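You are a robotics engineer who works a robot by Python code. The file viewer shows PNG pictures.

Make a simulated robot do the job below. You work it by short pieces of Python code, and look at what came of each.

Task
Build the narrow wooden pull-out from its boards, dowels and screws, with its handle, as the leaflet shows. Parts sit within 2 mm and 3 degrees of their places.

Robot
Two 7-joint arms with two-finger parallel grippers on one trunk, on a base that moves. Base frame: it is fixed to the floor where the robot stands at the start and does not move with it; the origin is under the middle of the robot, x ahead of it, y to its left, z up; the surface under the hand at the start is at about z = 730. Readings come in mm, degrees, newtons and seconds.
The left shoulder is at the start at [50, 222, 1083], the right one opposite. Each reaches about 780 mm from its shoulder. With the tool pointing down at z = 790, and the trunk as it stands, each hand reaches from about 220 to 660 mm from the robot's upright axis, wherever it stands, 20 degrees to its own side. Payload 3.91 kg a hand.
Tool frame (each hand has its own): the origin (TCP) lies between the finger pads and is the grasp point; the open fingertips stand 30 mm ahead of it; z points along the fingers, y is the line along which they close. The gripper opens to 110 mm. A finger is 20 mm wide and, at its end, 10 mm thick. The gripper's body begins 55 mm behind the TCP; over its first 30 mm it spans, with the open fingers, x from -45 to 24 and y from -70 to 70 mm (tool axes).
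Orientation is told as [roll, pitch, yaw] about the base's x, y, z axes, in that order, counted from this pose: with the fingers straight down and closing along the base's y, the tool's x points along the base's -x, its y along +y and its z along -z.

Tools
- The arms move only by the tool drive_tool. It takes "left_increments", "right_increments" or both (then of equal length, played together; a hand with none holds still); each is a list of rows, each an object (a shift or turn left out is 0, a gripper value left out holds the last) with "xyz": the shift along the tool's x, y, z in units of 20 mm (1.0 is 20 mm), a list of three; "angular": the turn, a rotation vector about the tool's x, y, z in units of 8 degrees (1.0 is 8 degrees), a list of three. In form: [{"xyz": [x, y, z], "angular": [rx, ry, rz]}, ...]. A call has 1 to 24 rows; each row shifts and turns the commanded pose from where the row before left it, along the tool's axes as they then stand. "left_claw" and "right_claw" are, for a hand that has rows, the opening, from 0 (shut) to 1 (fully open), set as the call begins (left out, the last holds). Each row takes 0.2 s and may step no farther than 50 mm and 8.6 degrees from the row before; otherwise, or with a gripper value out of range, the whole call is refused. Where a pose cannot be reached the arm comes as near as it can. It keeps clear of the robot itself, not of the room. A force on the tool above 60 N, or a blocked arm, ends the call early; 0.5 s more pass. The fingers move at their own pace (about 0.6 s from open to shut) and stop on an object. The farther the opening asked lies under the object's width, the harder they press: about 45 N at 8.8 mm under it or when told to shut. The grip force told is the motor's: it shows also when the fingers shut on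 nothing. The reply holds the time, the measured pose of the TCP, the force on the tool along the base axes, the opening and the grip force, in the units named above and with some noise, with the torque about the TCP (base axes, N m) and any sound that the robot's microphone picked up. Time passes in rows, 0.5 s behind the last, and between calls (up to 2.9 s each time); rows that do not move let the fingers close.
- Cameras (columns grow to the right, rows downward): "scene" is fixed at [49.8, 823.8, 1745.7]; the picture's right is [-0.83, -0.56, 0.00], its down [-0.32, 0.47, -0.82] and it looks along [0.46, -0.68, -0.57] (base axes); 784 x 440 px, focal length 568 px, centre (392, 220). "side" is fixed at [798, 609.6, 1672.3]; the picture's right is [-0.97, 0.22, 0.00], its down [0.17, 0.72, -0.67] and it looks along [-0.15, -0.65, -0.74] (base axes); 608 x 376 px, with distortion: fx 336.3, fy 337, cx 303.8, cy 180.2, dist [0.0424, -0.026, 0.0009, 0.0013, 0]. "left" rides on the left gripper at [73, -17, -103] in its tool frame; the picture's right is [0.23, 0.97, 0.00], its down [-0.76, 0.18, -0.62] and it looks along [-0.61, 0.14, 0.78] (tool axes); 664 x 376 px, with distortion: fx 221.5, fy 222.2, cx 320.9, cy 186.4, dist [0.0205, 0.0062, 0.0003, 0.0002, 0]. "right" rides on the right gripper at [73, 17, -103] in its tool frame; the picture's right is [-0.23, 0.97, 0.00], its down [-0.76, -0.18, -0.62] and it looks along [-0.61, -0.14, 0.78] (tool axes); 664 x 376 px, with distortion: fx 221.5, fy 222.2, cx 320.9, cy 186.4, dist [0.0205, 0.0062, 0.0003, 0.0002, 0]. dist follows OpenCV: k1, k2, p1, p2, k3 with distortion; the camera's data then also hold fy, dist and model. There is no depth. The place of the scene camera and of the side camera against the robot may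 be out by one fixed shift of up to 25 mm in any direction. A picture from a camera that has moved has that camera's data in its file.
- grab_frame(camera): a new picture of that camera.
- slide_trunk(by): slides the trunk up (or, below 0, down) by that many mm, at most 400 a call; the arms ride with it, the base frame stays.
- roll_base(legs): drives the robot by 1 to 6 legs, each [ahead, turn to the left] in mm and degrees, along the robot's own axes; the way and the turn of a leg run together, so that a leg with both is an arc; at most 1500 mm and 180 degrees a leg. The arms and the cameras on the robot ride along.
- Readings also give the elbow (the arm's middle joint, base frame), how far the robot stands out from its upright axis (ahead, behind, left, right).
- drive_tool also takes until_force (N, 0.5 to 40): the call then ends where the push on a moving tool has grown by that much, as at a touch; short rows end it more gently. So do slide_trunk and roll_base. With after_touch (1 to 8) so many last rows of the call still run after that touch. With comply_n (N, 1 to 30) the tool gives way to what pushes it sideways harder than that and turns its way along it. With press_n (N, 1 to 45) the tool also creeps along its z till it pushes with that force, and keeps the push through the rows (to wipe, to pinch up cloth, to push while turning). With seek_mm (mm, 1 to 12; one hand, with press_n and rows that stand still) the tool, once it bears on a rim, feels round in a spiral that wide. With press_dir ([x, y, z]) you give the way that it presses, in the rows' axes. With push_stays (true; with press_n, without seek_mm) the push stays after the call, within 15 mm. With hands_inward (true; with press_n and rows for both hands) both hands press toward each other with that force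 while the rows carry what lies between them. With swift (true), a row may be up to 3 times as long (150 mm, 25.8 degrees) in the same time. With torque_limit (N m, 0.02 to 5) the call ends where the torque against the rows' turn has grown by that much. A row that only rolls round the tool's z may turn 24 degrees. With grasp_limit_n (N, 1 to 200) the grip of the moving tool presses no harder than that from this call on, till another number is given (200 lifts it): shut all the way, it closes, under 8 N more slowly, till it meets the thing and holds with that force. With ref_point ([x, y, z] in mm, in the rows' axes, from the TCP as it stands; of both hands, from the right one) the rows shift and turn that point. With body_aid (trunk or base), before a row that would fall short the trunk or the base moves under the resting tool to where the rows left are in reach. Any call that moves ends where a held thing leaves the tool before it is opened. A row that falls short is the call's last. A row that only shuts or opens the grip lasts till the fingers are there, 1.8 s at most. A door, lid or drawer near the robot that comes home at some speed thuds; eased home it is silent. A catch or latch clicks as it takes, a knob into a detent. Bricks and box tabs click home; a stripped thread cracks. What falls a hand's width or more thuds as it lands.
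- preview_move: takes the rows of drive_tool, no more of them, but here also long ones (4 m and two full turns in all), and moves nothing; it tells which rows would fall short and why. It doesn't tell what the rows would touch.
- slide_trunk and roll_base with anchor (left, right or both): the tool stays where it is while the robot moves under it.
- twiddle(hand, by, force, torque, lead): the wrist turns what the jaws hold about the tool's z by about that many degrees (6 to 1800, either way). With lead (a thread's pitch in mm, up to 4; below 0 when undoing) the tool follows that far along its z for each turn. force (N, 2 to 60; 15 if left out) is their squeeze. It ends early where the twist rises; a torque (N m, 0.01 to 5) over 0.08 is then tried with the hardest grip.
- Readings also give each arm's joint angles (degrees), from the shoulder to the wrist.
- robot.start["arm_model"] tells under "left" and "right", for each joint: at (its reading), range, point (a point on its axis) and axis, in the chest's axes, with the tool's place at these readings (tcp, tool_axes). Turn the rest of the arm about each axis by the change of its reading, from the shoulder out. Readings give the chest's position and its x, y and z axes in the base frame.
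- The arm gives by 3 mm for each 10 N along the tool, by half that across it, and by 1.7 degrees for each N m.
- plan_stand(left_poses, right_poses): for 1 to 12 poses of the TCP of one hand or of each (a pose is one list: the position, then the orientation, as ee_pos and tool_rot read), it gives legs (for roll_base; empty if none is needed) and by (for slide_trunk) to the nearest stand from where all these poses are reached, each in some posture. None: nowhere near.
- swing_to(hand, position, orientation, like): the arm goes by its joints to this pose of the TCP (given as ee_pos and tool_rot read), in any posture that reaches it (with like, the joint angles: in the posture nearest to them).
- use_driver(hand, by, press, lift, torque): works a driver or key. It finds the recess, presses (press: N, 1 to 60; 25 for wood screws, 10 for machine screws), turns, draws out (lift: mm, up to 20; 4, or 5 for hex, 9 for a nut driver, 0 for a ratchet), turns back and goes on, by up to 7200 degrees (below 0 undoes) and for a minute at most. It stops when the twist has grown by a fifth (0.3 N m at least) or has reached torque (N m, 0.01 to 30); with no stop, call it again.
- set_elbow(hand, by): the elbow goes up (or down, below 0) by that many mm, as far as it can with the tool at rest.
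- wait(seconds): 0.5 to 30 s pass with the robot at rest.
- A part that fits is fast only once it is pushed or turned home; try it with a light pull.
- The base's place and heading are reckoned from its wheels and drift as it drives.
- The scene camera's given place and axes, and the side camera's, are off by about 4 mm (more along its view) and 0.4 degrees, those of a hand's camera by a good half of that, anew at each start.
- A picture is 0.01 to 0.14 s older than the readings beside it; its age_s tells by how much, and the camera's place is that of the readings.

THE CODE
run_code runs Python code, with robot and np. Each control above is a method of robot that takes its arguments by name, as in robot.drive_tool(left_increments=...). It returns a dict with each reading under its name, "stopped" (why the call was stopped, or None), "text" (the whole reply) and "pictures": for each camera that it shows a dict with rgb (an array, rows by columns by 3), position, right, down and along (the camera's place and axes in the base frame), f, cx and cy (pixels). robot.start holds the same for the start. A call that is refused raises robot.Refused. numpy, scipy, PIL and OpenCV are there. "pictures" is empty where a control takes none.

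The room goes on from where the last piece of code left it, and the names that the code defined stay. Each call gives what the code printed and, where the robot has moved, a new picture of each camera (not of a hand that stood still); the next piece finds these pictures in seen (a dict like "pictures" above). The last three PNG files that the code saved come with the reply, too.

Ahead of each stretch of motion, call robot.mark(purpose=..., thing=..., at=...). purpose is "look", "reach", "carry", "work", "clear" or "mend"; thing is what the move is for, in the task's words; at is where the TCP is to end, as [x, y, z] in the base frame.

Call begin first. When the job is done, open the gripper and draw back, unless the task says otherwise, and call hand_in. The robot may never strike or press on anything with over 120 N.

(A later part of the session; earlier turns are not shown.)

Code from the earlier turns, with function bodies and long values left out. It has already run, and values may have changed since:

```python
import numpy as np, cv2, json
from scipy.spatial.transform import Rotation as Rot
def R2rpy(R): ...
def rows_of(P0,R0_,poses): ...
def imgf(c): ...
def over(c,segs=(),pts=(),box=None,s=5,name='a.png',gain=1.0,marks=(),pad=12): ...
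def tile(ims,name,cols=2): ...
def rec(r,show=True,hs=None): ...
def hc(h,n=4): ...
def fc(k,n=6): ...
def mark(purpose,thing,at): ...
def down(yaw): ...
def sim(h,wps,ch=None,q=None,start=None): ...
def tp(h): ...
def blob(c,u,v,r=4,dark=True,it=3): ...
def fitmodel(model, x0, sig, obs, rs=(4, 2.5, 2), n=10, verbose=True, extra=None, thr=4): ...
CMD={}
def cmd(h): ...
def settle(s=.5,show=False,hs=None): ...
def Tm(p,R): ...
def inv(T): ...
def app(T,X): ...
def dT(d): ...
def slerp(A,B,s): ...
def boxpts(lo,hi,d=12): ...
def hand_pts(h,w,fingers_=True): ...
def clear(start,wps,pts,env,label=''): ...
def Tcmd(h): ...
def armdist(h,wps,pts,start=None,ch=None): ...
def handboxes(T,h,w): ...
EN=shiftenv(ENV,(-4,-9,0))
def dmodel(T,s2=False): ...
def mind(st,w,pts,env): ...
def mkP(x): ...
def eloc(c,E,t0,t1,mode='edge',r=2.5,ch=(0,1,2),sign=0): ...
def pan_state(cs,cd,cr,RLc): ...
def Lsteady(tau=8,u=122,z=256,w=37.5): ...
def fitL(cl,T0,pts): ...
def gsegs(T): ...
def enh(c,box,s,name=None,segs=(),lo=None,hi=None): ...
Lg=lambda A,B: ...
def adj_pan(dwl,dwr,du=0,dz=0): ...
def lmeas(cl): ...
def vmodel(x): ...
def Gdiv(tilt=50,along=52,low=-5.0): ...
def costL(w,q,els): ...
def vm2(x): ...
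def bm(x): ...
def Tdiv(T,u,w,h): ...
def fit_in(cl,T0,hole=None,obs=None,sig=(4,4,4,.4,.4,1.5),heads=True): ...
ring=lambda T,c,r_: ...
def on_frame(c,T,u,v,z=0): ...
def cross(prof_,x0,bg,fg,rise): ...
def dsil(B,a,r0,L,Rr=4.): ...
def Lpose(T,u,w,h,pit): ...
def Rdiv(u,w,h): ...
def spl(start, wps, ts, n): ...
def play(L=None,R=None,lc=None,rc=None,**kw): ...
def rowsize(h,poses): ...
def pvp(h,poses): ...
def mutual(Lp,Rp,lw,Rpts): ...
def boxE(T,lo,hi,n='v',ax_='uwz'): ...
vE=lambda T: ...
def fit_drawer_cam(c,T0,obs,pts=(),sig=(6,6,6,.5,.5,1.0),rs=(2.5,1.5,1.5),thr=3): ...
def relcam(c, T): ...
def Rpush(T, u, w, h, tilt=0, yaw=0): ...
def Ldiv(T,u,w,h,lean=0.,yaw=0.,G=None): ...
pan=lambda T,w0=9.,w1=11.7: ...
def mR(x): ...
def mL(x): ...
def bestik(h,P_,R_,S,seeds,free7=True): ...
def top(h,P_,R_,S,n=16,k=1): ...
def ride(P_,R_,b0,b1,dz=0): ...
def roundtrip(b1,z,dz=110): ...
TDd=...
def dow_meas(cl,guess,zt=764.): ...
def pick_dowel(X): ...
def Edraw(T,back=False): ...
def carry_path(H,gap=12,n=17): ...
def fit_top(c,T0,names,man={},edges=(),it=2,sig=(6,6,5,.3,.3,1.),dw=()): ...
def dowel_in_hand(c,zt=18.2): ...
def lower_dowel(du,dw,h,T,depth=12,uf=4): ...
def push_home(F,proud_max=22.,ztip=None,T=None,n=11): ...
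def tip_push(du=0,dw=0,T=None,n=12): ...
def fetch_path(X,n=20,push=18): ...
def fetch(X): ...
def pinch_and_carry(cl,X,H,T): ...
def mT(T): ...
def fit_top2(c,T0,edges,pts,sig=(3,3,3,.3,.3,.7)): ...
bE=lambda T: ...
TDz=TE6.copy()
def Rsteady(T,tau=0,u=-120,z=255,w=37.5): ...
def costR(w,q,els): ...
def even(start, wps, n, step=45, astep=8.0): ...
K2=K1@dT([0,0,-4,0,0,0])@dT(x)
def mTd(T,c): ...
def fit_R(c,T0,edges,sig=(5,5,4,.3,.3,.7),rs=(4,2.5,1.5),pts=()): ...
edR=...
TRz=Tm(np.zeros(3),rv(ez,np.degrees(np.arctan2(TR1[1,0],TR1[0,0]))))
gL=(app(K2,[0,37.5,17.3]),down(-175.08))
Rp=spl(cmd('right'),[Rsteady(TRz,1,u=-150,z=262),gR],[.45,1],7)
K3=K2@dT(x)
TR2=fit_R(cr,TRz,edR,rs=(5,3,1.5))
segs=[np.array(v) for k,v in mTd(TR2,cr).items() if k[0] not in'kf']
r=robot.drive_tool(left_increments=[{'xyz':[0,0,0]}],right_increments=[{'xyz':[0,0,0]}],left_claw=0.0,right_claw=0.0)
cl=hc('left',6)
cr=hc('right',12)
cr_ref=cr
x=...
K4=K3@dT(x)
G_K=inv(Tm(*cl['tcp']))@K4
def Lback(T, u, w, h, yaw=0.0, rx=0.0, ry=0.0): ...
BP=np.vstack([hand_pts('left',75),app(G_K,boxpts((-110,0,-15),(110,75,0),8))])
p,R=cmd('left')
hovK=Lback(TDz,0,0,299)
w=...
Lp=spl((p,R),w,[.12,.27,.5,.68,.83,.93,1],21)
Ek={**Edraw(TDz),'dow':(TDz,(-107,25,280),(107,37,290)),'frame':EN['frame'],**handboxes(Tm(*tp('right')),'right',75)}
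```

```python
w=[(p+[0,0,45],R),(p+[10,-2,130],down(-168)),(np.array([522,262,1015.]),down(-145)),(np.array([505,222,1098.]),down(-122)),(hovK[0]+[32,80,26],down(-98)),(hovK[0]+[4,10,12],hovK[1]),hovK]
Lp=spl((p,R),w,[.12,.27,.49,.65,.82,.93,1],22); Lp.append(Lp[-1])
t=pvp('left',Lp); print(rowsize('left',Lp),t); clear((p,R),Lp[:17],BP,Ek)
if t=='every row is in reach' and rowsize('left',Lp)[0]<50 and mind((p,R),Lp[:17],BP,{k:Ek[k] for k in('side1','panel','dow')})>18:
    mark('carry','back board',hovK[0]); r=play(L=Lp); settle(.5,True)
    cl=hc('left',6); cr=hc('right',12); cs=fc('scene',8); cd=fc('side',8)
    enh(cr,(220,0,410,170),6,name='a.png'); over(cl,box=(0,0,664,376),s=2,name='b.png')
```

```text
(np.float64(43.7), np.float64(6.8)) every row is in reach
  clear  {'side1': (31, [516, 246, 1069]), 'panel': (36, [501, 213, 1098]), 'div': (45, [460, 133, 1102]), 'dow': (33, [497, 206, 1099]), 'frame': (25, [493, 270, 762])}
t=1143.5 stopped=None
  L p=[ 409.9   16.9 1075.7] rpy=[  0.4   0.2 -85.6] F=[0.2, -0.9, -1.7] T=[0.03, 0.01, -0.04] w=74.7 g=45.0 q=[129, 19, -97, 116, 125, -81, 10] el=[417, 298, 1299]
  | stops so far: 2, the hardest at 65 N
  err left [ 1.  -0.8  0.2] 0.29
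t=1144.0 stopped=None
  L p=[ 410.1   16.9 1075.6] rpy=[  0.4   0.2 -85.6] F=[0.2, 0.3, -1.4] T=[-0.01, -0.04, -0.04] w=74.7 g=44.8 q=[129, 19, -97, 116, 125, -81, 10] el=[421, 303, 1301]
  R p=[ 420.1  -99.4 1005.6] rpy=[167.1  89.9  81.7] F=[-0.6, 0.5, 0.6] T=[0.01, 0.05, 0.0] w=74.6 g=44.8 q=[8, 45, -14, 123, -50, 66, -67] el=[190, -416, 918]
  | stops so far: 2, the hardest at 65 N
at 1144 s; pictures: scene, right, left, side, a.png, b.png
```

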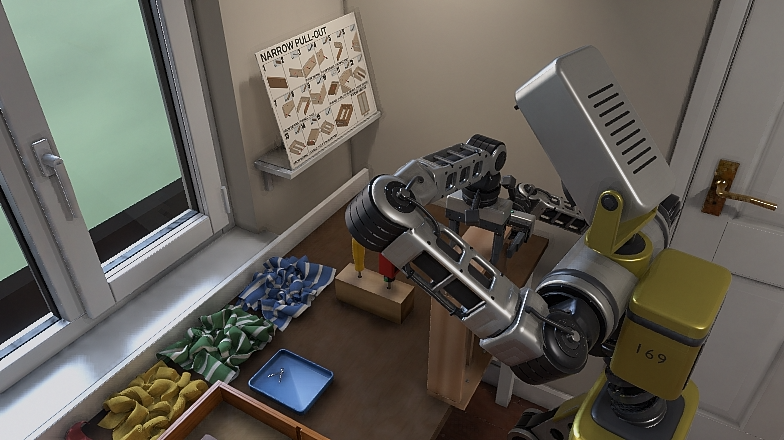

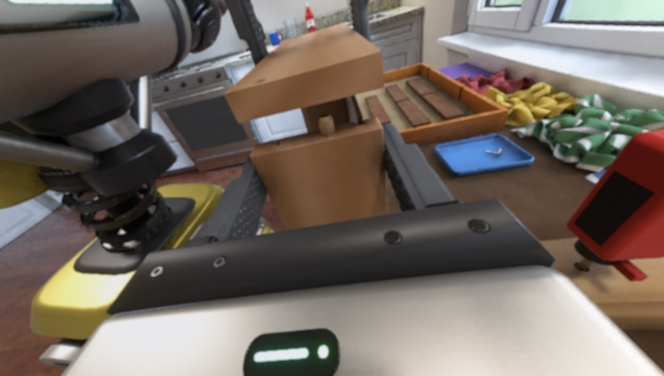

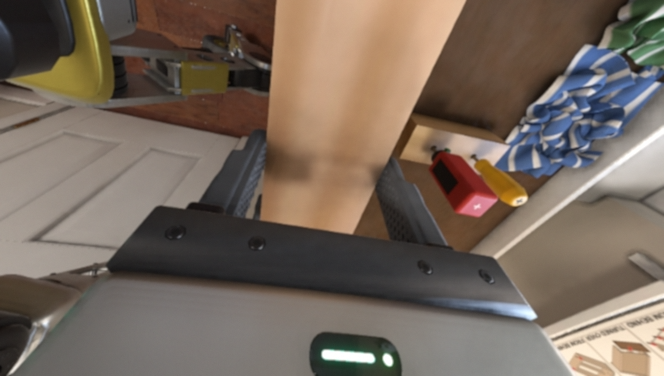

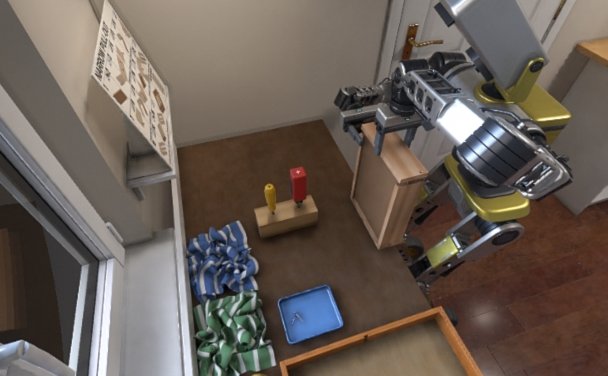

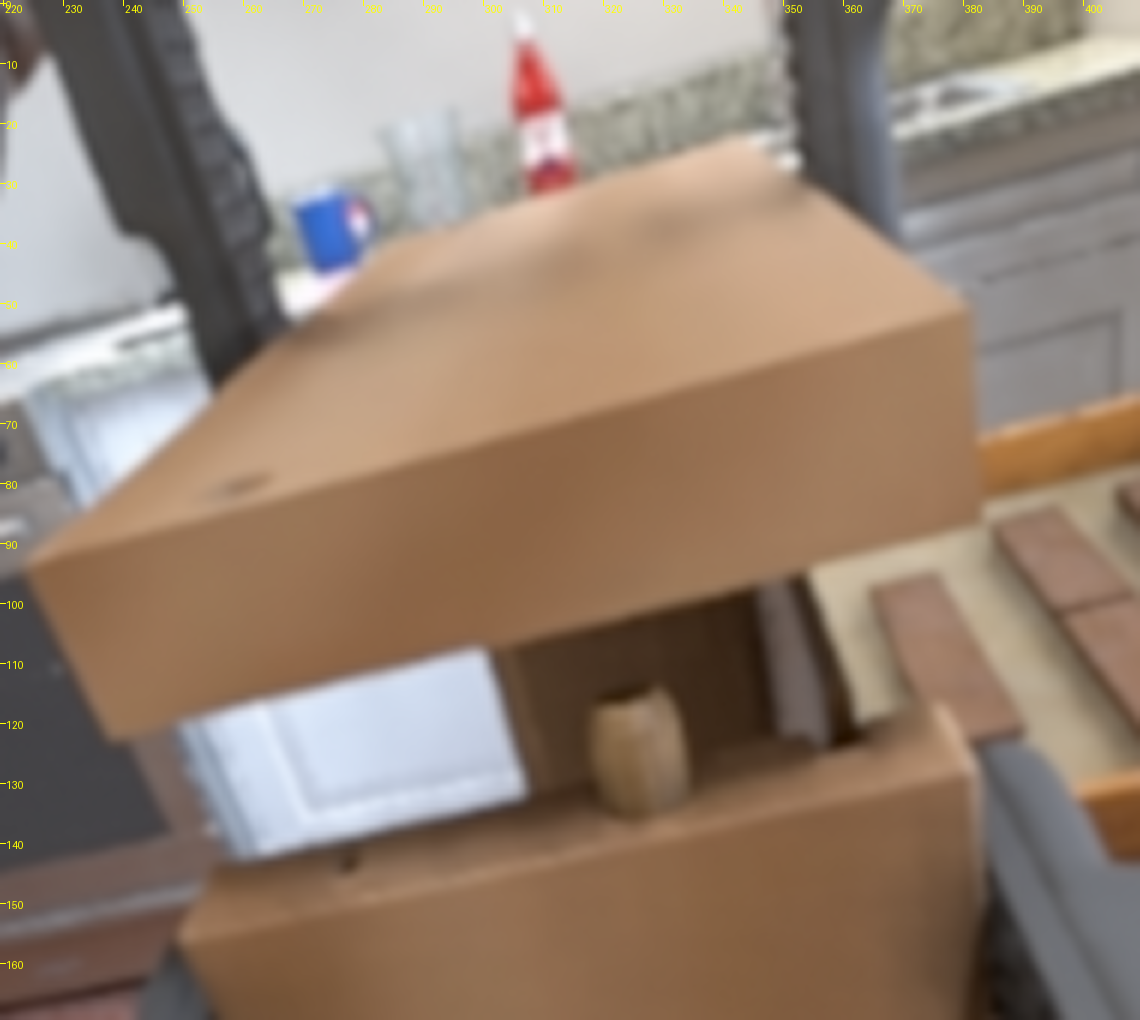

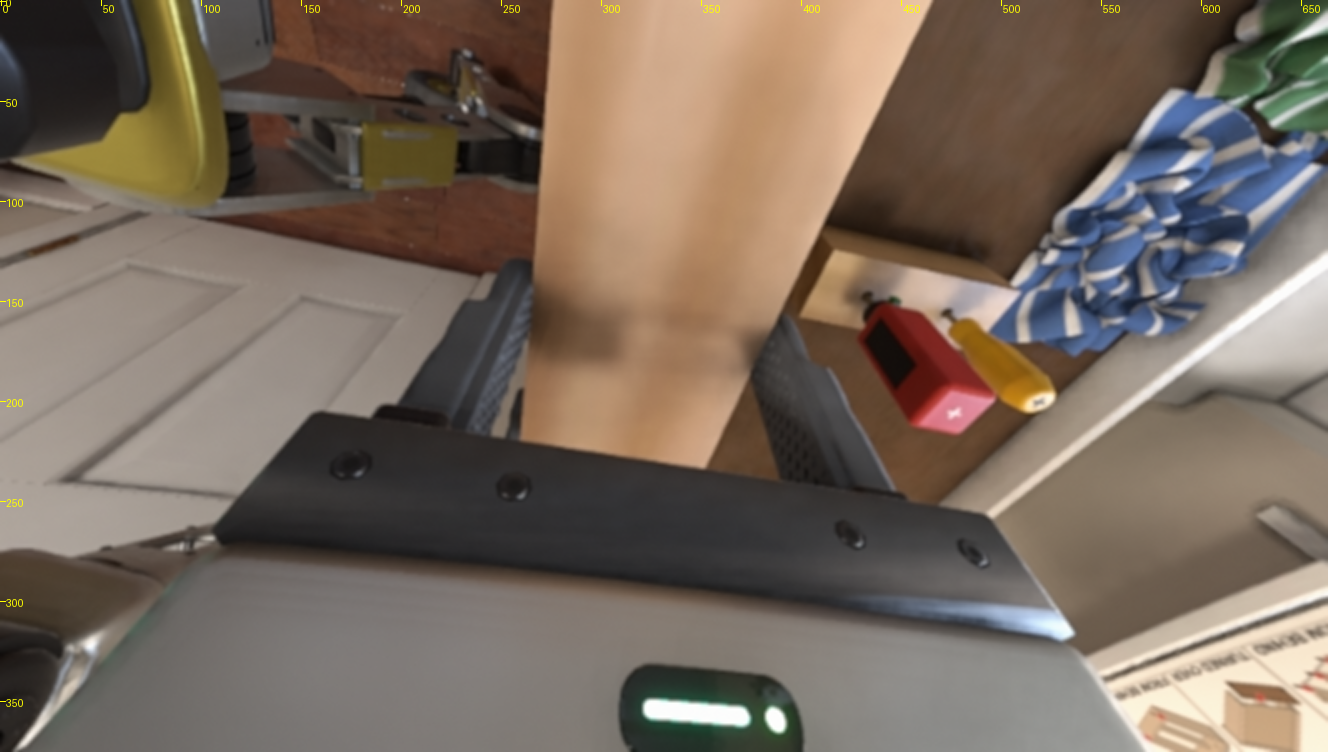

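```python
edR2=[('bu11',(.15,.85)),('bu01',(.15,.85)),('bw11',(.62,.95)),('bw01',(.1,.9)),('bz00',(.93,.99)),('az01',(.84,.98)),('aw11',(.55,.95)),('az00',(.9,.98)),('d00',(.25,.6)),('d01',(.35,.65)),('d10',(.3,.7)),('d11',(.3,.7)),('d20',(.3,.7)),('d21',(.3,.7))]
TR3=fit_R(cr_ref,TR2,edR2,rs=(2.5,1.5,1.5),sig=(5,5,4,.5,.6,.7),pts=[([-102.5,59.1,280],blob(cr_ref,277.5,144,3),.25)])
kr0=relcam(cr_ref,TR3); kr=dict(kr0); kr['rgb']=cr['rgb']; kr['rgbf']=imgf(cr)
chk=fit_R(kr,np.eye(4),[('bu11',(.15,.85)),('bu01',(.15,.85)),('bw11',(.62,.95)),('bw01',(.1,.9)),('bz00',(.93,.99)),('d00',(.25,.6)),('d01',(.35,.65))],rs=(2,1.5),sig=(1,1,1,.1,.1,.1))
Kt=inv(TDz)@Tm(*cl['tcp'])@G_K; print('told',app(Kt,[0,37.5,-15]).round(1),np.degrees(Rot.from_matrix(Kt[:3,:3]).as_rotvec()).round(2))
edK=[('kz01',(.15,.85)),('kz00',(.15,.85)),('kw00',(.1,.95)),('kw01',(.1,.9)),('ku11',(.01,.4)),('ku01',(.01,.25)),('kw11',(.1,.9)),('ku11',(.6,.9)),('ku01',(.7,.95))]
Kc=Kt@dT([0,37.5,0,0,0,0]); mk=lambda x:Kc@dT(x)@dT([0,-37.5,0,0,0,0])
x=fitmodel(lambda x:bE(mk(x)),np.zeros(6),(4,4,4,.7,.7,1),[(kr,k,t) for k,t in edK],rs=(6,3,1.5,1.5),thr=2.5)
K5=mk(x); print('R cam',app(K5,[0,37.5,-15]).round(2),np.degrees(Rot.from_matrix(K5[:3,:3]).as_rotvec()).round(2),'ends',app(K5,[[-102.5,29.05,-15],[102.5,29.05,-15]]).round(2).tolist())
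segsD=[np.array(v) for k,v in mTd(np.eye(4),kr0).items() if k[0] not in'kf']; segsK=[np.array(v) for v in bE(K5).values()]
enh(kr,(220,10,400,170),6,name='a.png',segs=segsK+segsD); enh(kr0,(240,40,400,170),7,name='b.png',segs=segsD)
TDd=fit_drawer_cam(cd,TDd,[('az10',(.1,.8)),('az11',(.1,.6)),('bz00',(.1,.7)),('fu00',(.1,.9)),('aw11',(.1,.9))],[]); kd=relcam(cd,TDd)
tile([over(kd,segs=segsK+[np.array(v) for k,v in dmodel(np.eye(4)).items() if k[0]=='a'],box=(355,115,440,200),s=8,name=None),over(kd,box=(355,115,440,200),s=8,name=None)],'c.png')
```

```text
fit [ 0.41  0.12 -0.27  0.36  0.2  -0.02] [('bu11', 10, -0.2, 0.23), ('bu01', 10, 0.04, 0.05), ('bw11', 10, 0.1, 0.16), ('bw01', 10, -0.27, 0.38), ('bz00', 5, -0.34, 0.36), ('az01', 10, 0.2, 0.08), ('aw11', 9, -0.04, 0.2), ('az00', 10, -0.29, 0.76), ('d00', 8, 0.14, 0.07), ('d01', 6, 0.34, 1.02), ('d10', 10, -0.03, 0.19), ('d11', 9, 0.05, 0.58), ('d20', 0), ('d21', 10, 0.04, 0.03)]
fit [-0.61  0.07  0.03 -0.04 -0.04  0.  ] [('bu11', 10, 0.01, 0.49), ('bu01', 10, 0.12, 0.05), ('bw11', 10, 0.23, 0.14), ('bw01', 8, -0.4, 0.47), ('bz00', 5, -0.39, 0.37), ('d00', 10, 0.36, 0.1), ('d01', 10, -0.38, 0.07)]
told [  0.9  38.1 298.7] [-0.28 -0.01 -0.03]
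fit [ 0.65 -2.3   1.78 -0.54 -0.74 -0.16] [('kz01', 10, -0.03, 0.07), ('kz00', 10, -0.03, 0.16), ('kw00', 10, 0.13, 0.31), ('kw01', 10, -0.08, 0.08), ('ku11', 9, 0.04, 0.26), ('ku01', 10, 0.05, 0.25), ('kw11', 10, -0.25, 0.33), ('ku11', 8, -0.43, 0.78), ('ku01', 3, 0.87, 1.02)]
R cam [  1.73  35.65 300.45] [-0.82 -0.75 -0.19] ends [[-100.79, 27.53, 299.23], [104.2, 26.87, 301.92]]
fit [ 0.47 -0.04  0.62 -0.2  -0.19  0.25] [('az10', 10, 0.1, 0.06), ('az11', 10, -0.03, 0.32), ('bz00', 10, -0.01, 0.14), ('fu00', 10, 0.04, 0.18), ('aw11', 10, -0.02, 0.12)]
at 1144 s; pictures: a.png, b.png, c.png
```

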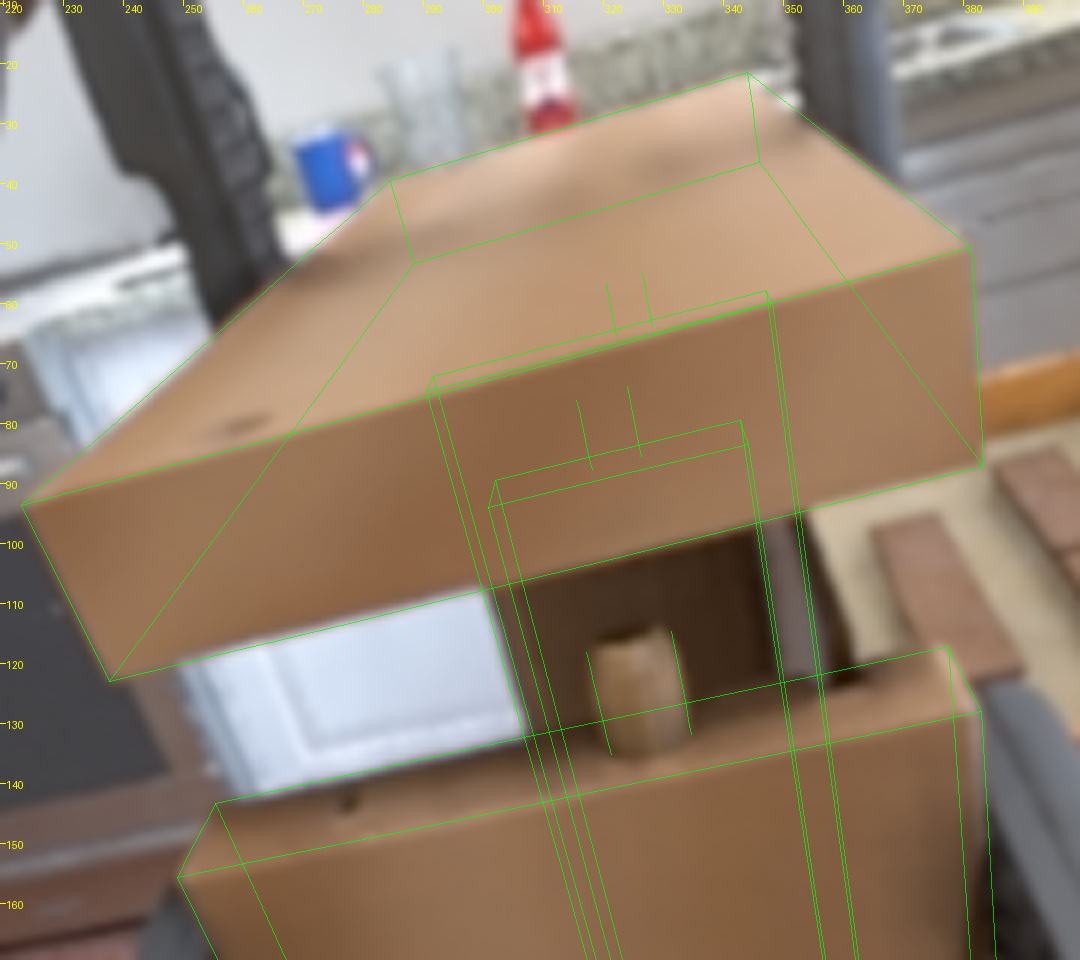

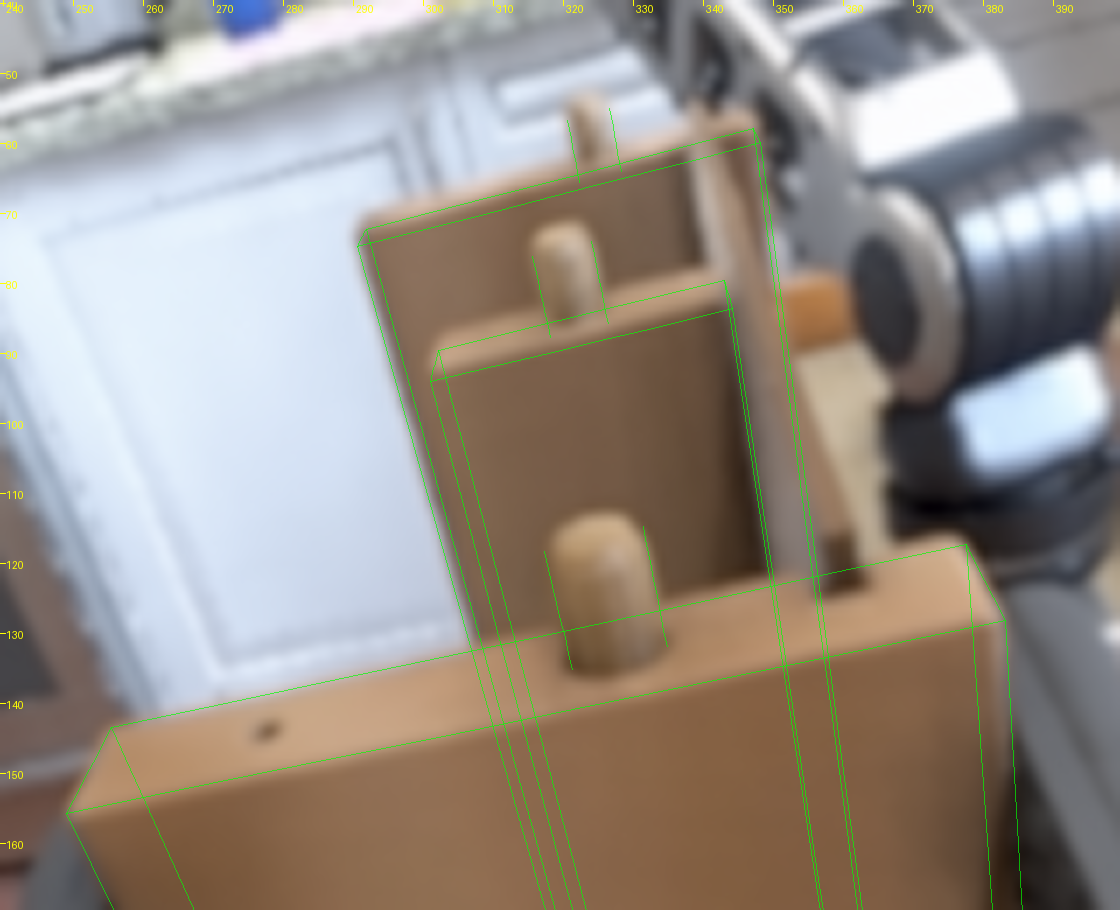

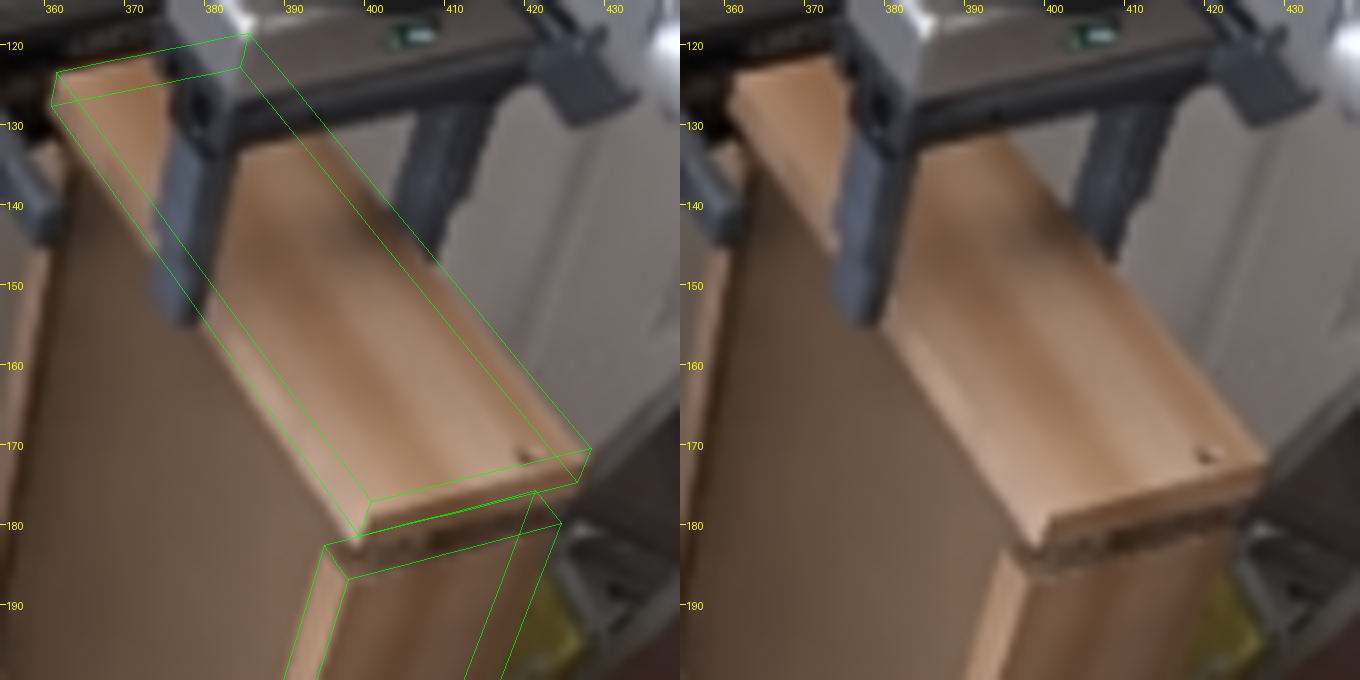

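```python
T0=TR3@dT([-102.5,37,280,0,0,0])@dT([0,0,0,0,-0.65,0])@dT([102.5,-37,-280,0,0,0])
edR3=[('bu11',(.15,.85)),('bu01',(.15,.85)),('bw11',(.62,.95)),('bw01',(.1,.9)),('bz00',(.93,.99)),('az01',(.84,.98)),('aw01',(.2,.95)),('vw01',(.15,.95)),('vw11',(.65,.95)),('d00',(.25,.6)),('d10',(.3,.7)),('d11',(.3,.7))]
TR4=fit_R(cr_ref,T0,edR3,rs=(1.5,1.2,1.2),sig=(3,3,3,.5,.5,.5),pts=[([-102.5,59.1,280],blob(cr_ref,277.5,144,3),.25)])
print(R2rpy(TR4[:3,:3]@down(0)).round(2))
kr0=relcam(cr_ref,TR4); kr=dict(kr0); kr['rgb']=cr['rgb']; kr['rgbf']=imgf(cr)
K5b=inv(TR4)@TR3@K5
Kc=K5b@dT([0,37.5,0,0,0,0]); mk=lambda x:Kc@dT(x)@dT([0,-37.5,0,0,0,0])
edK=[('kz01',(.15,.85)),('kz00',(.15,.85)),('kw00',(.1,.95)),('kw01',(.1,.9)),('ku11',(.01,.35)),('ku01',(.01,.25)),('kw11',(.1,.9)),('ku11',(.65,.95))]
x=fitmodel(lambda x:bE(mk(x)),np.zeros(6),(3,3,3,.7,.7,1),[(kr,k,t) for k,t in edK],rs=(1.5,1.2),thr=2.5)
K6=mk(x); rep=lambda K:print(app(K,[0,37.5,-15]).round(2),np.degrees(Rot.from_matrix(K[:3,:3]).as_rotvec()).round(2),'holes',app(K,[[-102.5,29.05,-15],[102.5,29.05,-15]]).round(2).tolist())
rep(K6)
x=fitmodel(lambda x:bE(mk(x)),np.zeros(6),(3,3,3,.7,.7,1),[(kr,k,t) for k,t in edK]+[(kd,'kw11',(.1,.9)),(kd,'ku11',(.55,.95)),(kd,'ku00',(.62,.95)),(kd,'ku00',(.05,.3)),(kd,'kw01',(.1,.45))],rs=(1.5,1.2),thr=2.5)
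K7=mk(x); rep(K7)
segsD=[np.array(v) for k,v in mTd(np.eye(4),kr0).items() if k[0] not in'kf']; segsK=[np.array(v) for v in bE(K6).values()]
enh(kr0,(240,40,400,170),7,name='b.png',segs=segsD)
over(kd,segs=segsK+[np.array(v) for k,v in dmodel(np.eye(4)).items() if k[0]=='a'],box=(355,115,440,200),s=10,name='c.png');
```

```text
fit [-0.06  0.04  0.05 -0.1  -0.09 -0.02] [('bu11', 10, -0.17, 0.21), ('bu01', 10, 0.05, 0.05), ('bw11', 10, -0.06, 0.14), ('bw01', 10, -0.14, 0.34), ('bz00', 7, -0.31, 0.31), ('az01', 10, 0.13, 0.05), ('aw01', 9, -0.21, 0.21), ('vw01', 10, -0.3, 0.19), ('vw11', 10, 0.6, 0.12), ('d00', 8, 0.25, 0.07), ('d10', 10, 0.13, 0.07), ('d11', 9, -0.31, 0.05)]
[ 0.27 -0.09 94.38]
fit [ 0.1   0.44 -0.02 -0.04  0.    0.25] [('kz01', 10, -0.05, 0.06), ('kz00', 9, -0.08, 0.1), ('kw00', 10, 0.1, 0.36), ('kw01', 10, -0.08, 0.09), ('ku11', 9, 0.12, 0.21), ('ku01', 10, 0.14, 0.16), ('kw11', 10, -0.09, 0.18), ('ku11', 7, -0.3, 0.76)]
[  2.15  36.03 299.03] [-0.77 -0.01  0.08] holes [[-100.34, 27.43, 299.13], [104.66, 27.73, 299.16]]
fit [ 0.15 -0.42 -0.15  0.05  0.07 -0.24] [('kz01', 10, -0.21, 0.04), ('kz00', 10, 0.05, 0.16), ('kw00', 10, 0.09, 0.28), ('kw01', 10, -0.09, 0.12), ('ku11', 9, -0.08, 0.29), ('ku01', 10, 0.07, 0.31), ('kw11', 9, 0.13, 0.13), ('ku11', 4, -0.26, 0.52), ('kw11', 10, 0.67, 0.09), ('ku11', 9, 0.0, 0.2), ('ku00', 10, 0.26, 0.03), ('ku00', 10, 0.37, 0.07), ('kw01', 10, 0.07, 0.05)]
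[  2.18  35.19 298.91] [-0.68  0.05 -0.41] holes [[-100.38, 27.47, 299.1], [104.62, 26.02, 298.92]]
at 1144 s; pictures: b.png, c.png
```

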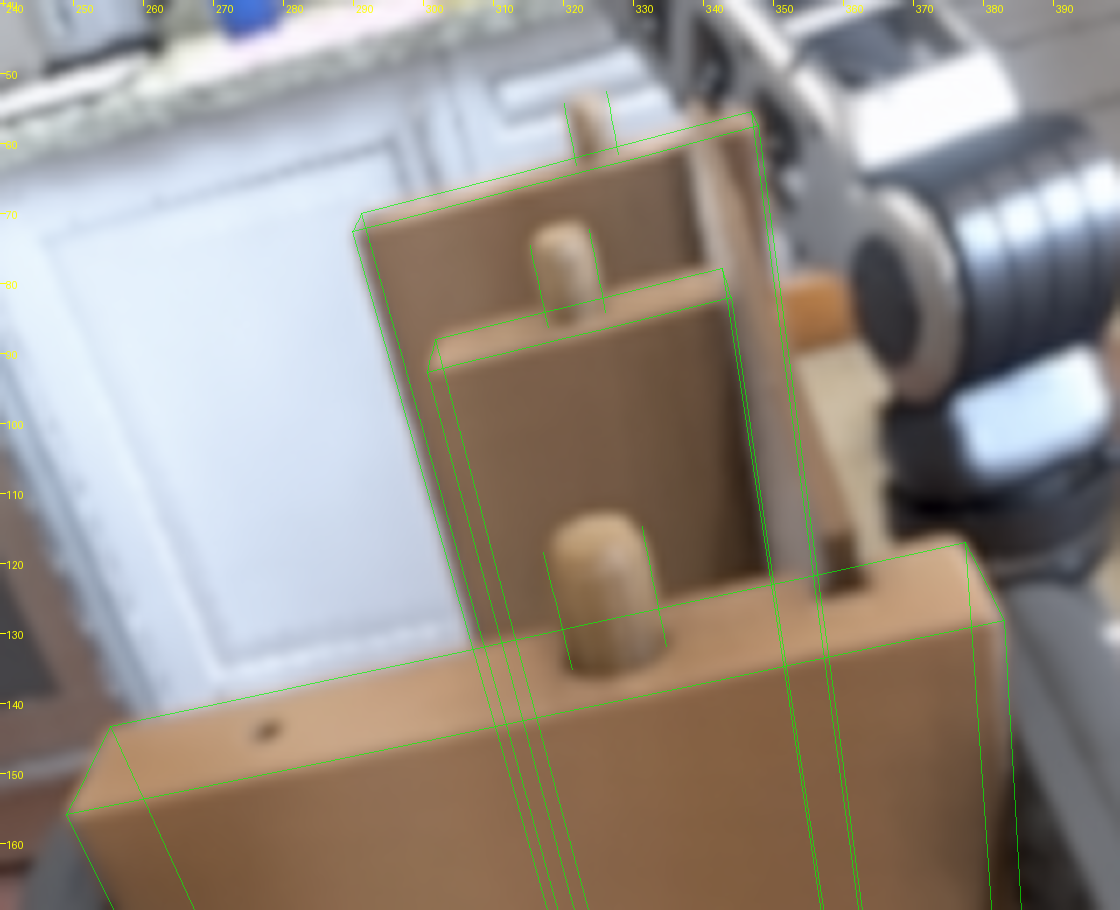

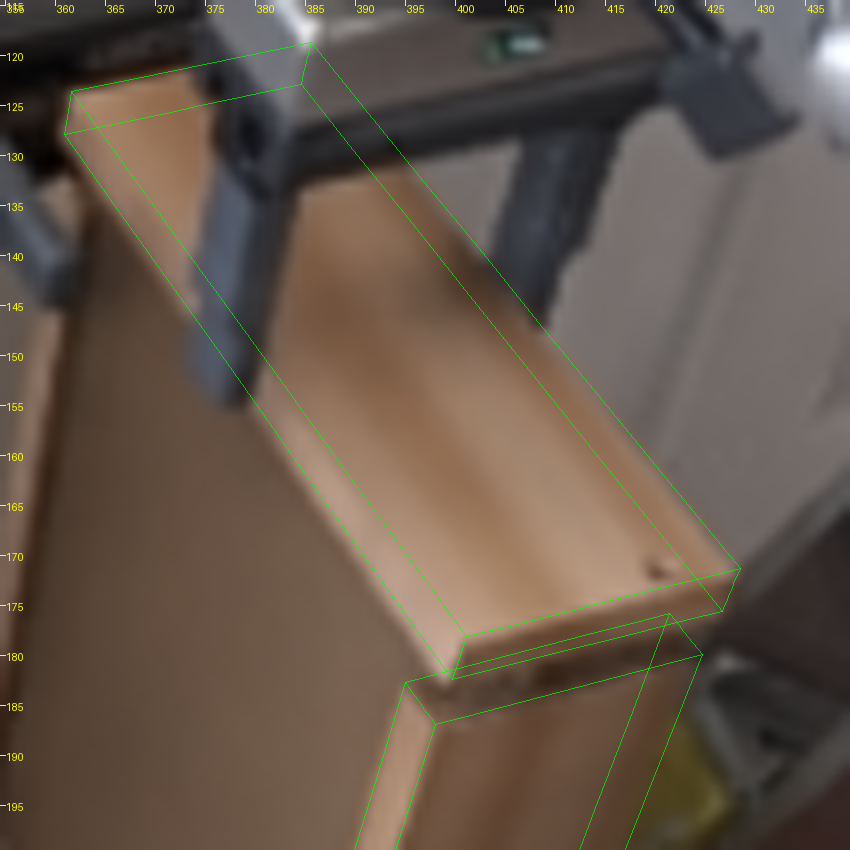

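```python
def corr_back(du,dw,yaw=0.,rx=0.,ry=0.):
    T=Tcmd('left'); K=T@G_K@dT([0,37.5,-15,0,0,0]); X=K@dT([du,dw,0,rx,ry,yaw])@inv(K)@T; return X[:3,3],X[:3,:3]
p,R=cmd('left'); p1,R1=corr_back(-2.4,1.9,0.15,0.5)
zs=[-1.5,-3.5,-5.5,-7,-8.3,-9.6,-11,-12.5,-14,-15.5,-17,-18.5]; fr=[.45,.85]+[1]*10
Lp=[(p+(p1-p)*f_+[0,0,z_],slerp(R,R1,f_)) for f_,z_ in zip(fr,zs)]
z0=tp('left')[0][2]; mark('carry','back board',Lp[-1][0]); r=play(L=Lp,until_force=4); settle(.5,True); print('went',z0-tp('left')[0][2])
cr=hc('right',12); cd=fc('side',8); enh(cr,(220,20,410,170),6,name='a.png');
```

```text
t=1146.5 stopped=stopped in row 10 (left hand): the force on the tool changed by as much as was asked; the commanded pose now lies on the row's line, as far along as the tool got
  L p=[ 408.5   13.  1064.2] rpy=[ -0.1   0.2 -85.6] F=[0.4, 0.4, -3.0] T=[-0.06, -0.03, -0.03] w=74.7 g=45.0 q=[127, 19, -98, 117, 124, -80, 11] el=[424, 296, 1293]
  | stops so far: 2, the hardest at 65 N | stopped in row 10 (left hand): the force on the tool changed by as much as was asked; the commanded pose now lies on the row's line, as far along as the tool got
  err left [ 1.   0.6 -6.7] 0.34
t=1147.0 stopped=None
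  L p=[ 408.7   13.  1064.2] rpy=[ -0.2   0.2 -85.6] F=[-1.7, 1.4, -2.9] T=[-0.11, -0.01, -0.06] w=74.7 g=45.1 q=[127, 19, -98, 116, 124, -80, 11] el=[424, 298, 1296]
  R p=[ 420.3  -99.5 1005.6] rpy=[-167.4   89.9  107.1] F=[0.5, -0.9, 0.5] T=[-0.02, 0.05, 0.03] w=74.6 g=44.9 q=[8, 45, -14, 123, -50, 66, -67] el=[190, -416, 918]
  | stops so far: 2, the hardest at 65 N
went 11.354152807327182
at 1147 s; pictures: scene, right, left, side, a.png
```

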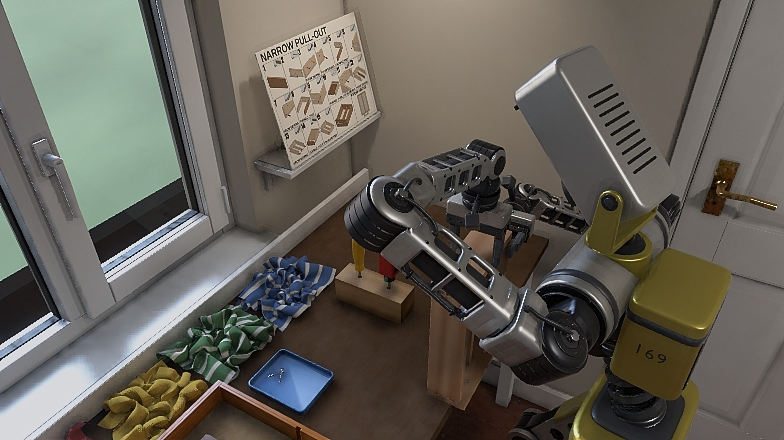

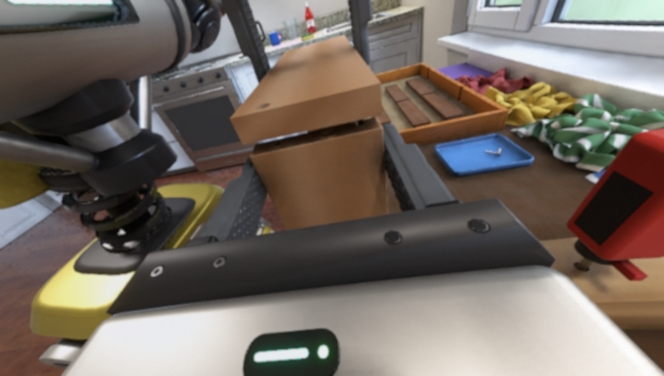

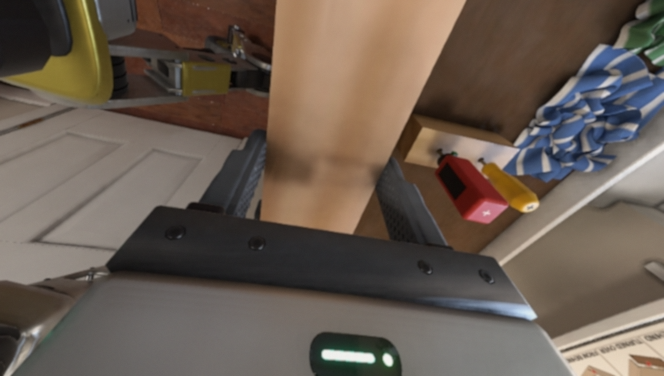

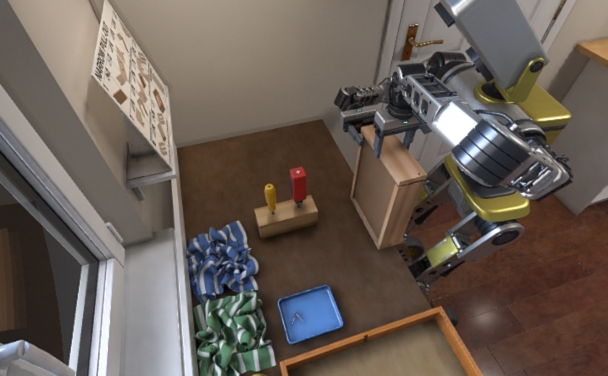

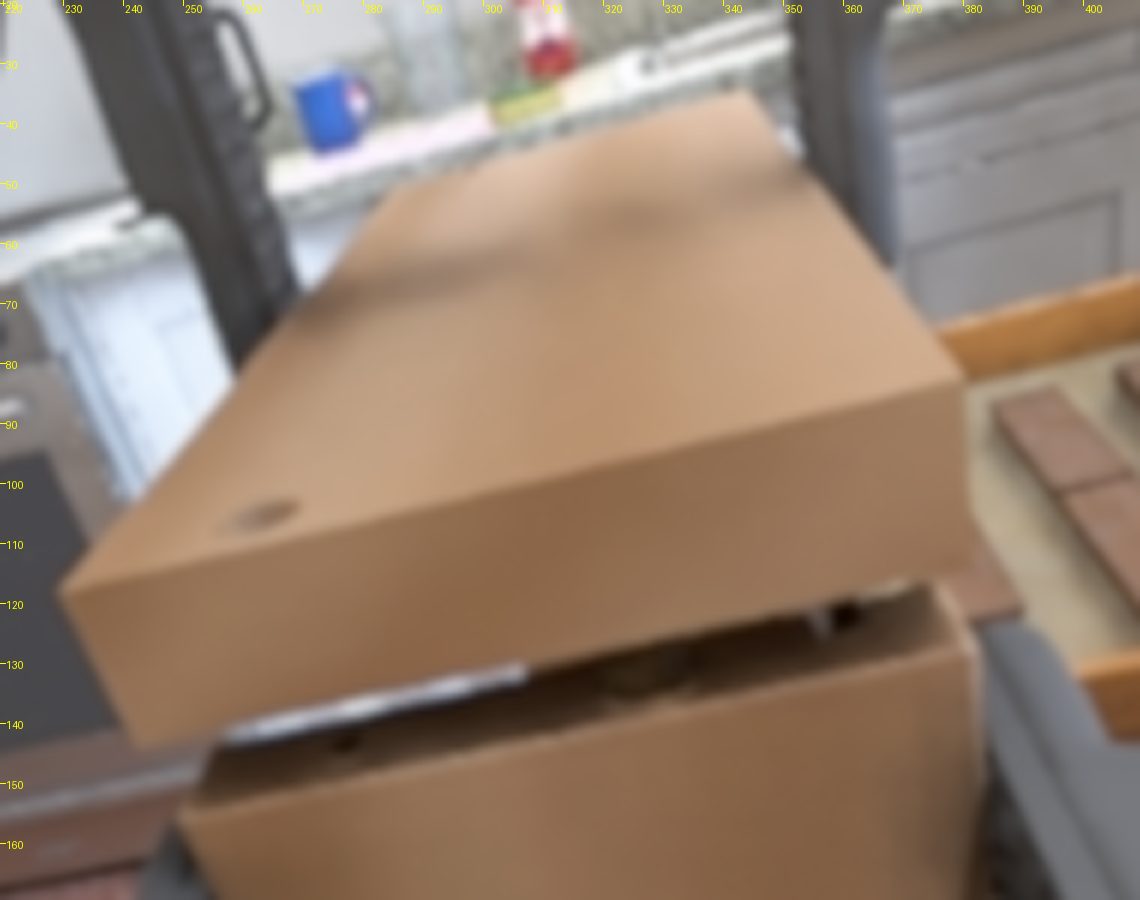

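```python
def back_in_R(cr,K0,T=np.eye(4),rs=(4,2,1.5,1.2)):
    k=dict(kr0); k['rgb']=cr['rgb']; k['rgbf']=imgf(cr)
    Kc=K0@dT([0,37.5,0,0,0,0]); mk=lambda x:Kc@dT(x)@dT([0,-37.5,0,0,0,0])
    x=fitmodel(lambda x:bE(mk(x)),np.zeros(6),(3,3,3,.7,.7,1),[(k,e,t) for e,t in edK],rs=rs,thr=2.5); K=mk(x); rep(K); return k,K
kr,K8=back_in_R(cr,dT([0,0,302.5,0,0,0]))
chk=fit_R(kr,np.eye(4),[('bu11',(.15,.6)),('bu01',(.15,.85)),('bw01',(.1,.9)),('bz00',(.93,.99))],rs=(2,1.5),sig=(1,1,1,.1,.1,.1))
enh(kr,(220,20,400,170),6,name='a.png',segs=[np.array(v) for v in bE(K8).values()]+[np.array(v) for k,v in dmodel(np.eye(4)).items() if k[0]=='b']);
```

```text
fit [-0.71 -0.19  0.33  0.02 -0.08 -0.24] [('kz01', 10, 0.01, 0.07), ('kz00', 8, -0.12, 0.22), ('kw00', 7, -0.2, 0.52), ('kw01', 10, 0.07, 0.1), ('ku11', 9, 0.06, 0.32), ('ku01', 10, 0.09, 0.17), ('kw11', 9, -0.02, 0.15), ('ku11', 10, -0.06, 0.2)]
[ -0.69  37.31 287.83] [ 0.02 -0.08 -0.24] holes [[-103.22, 29.3, 287.69], [101.77, 28.43, 287.97]]
fit [ 1.73 -0.13 -0.01 -0.05  0.    0.02] [('bu11', 8, 0.04, 0.11), ('bu01', 10, -0.04, 0.09), ('bw01', 9, 0.05, 0.3), ('bz00', 6, 0.03, 0.51)]
at 1147 s; pictures: a.png
```

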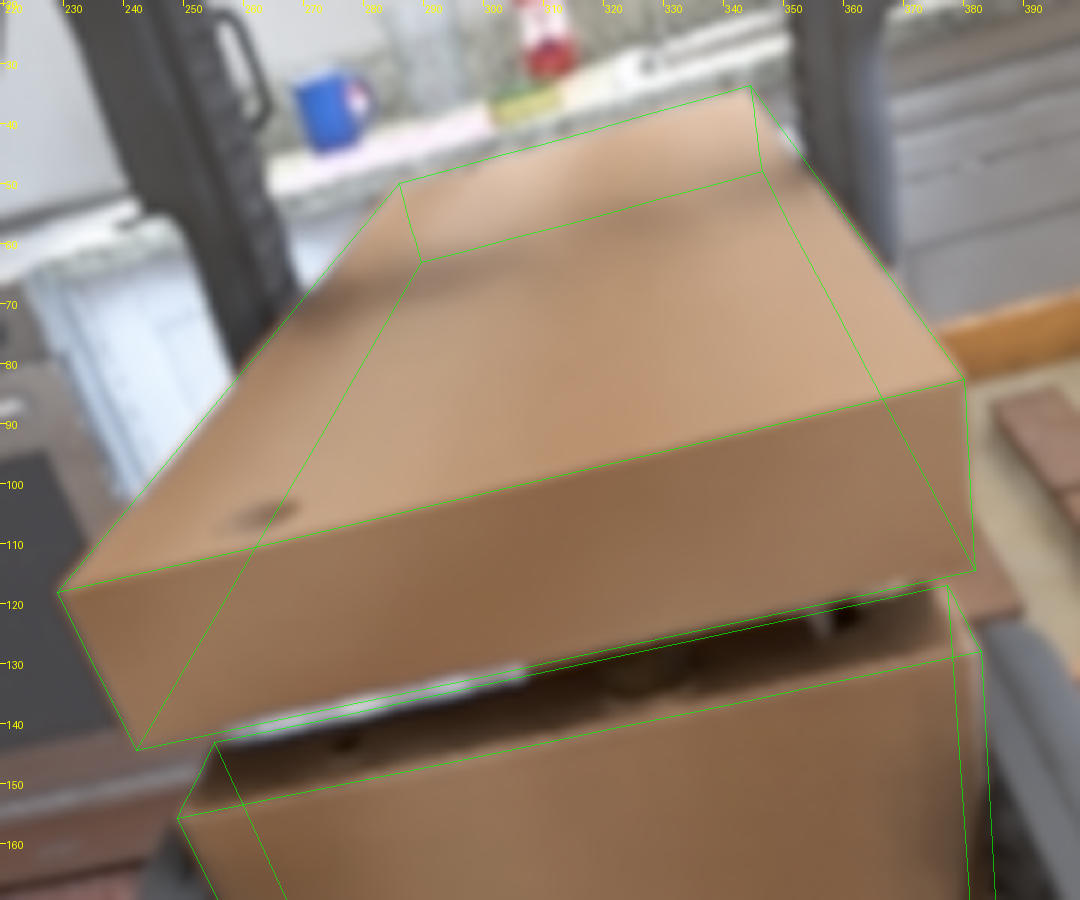

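```python
CMD.pop('left',None); p,R=cmd('left'); p1,R1=corr_back(0.7,0.6,0.12)
mark('work','back board',p+[0,0,-8])
rows=rows_of(p,R,[(p1,R1)])+[{'xyz':[0,0,0]}]*6
r=robot.drive_tool(left_increments=rows,press_n=28); rec(r); CMD.pop('left',None); print('went',(p-tp('left')[0]).round(1))
cr=hc('right',10); kr,K9=back_in_R(cr,K8@dT([0,0,-3,0,0,0]),rs=(7,4,2,1.2))
enh(kr,(220,20,400,170),6,name='a.png',segs=[np.array(v) for v in bE(K9).values()]);
```

```text
t=1148.6 stopped=None
  L p=[ 409.1   14.6 1061.3] rpy=[  0.2   0.1 -85.6] F=[-1.5, 4.1, 25.5] T=[0.22, -0.03, -0.31] w=74.7 g=44.9 q=[127, 19, -98, 117, 123, -79, 11] el=[425, 299, 1292]
  R p=[ 420.1  -99.6 1005.5] rpy=[164.6  89.9  79.1] F=[1.8, -1.4, -0.1] T=[0.02, 0.06, 0.02] w=74.6 g=45.3 q=[8, 45, -14, 123, -50, 66, -68] el=[190, -412, 916]
  | stops so far: 2, the hardest at 65 N
went [-0.4 -1.7  2.9]
fit [-1.12 -4.11  3.55 -1.33 -1.51 -2.49] [('kz01', 10, 0.0, 0.14), ('kz00', 8, 0.1, 0.24), ('kw00', 9, -0.18, 0.23), ('kw01', 10, 0.17, 0.07), ('ku11', 9, 0.04, 0.31), ('ku01', 4, -0.25, 0.77), ('kw11', 10, 0.1, 0.32), ('ku11', 7, 0.07, 0.32)]
[ -1.44  32.85 288.39] [-1.31 -1.59 -2.73] holes [[-104.19, 29.27, 285.68], [100.49, 19.56, 291.47]]
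at 1149 s; pictures: scene, right, side, a.png
```

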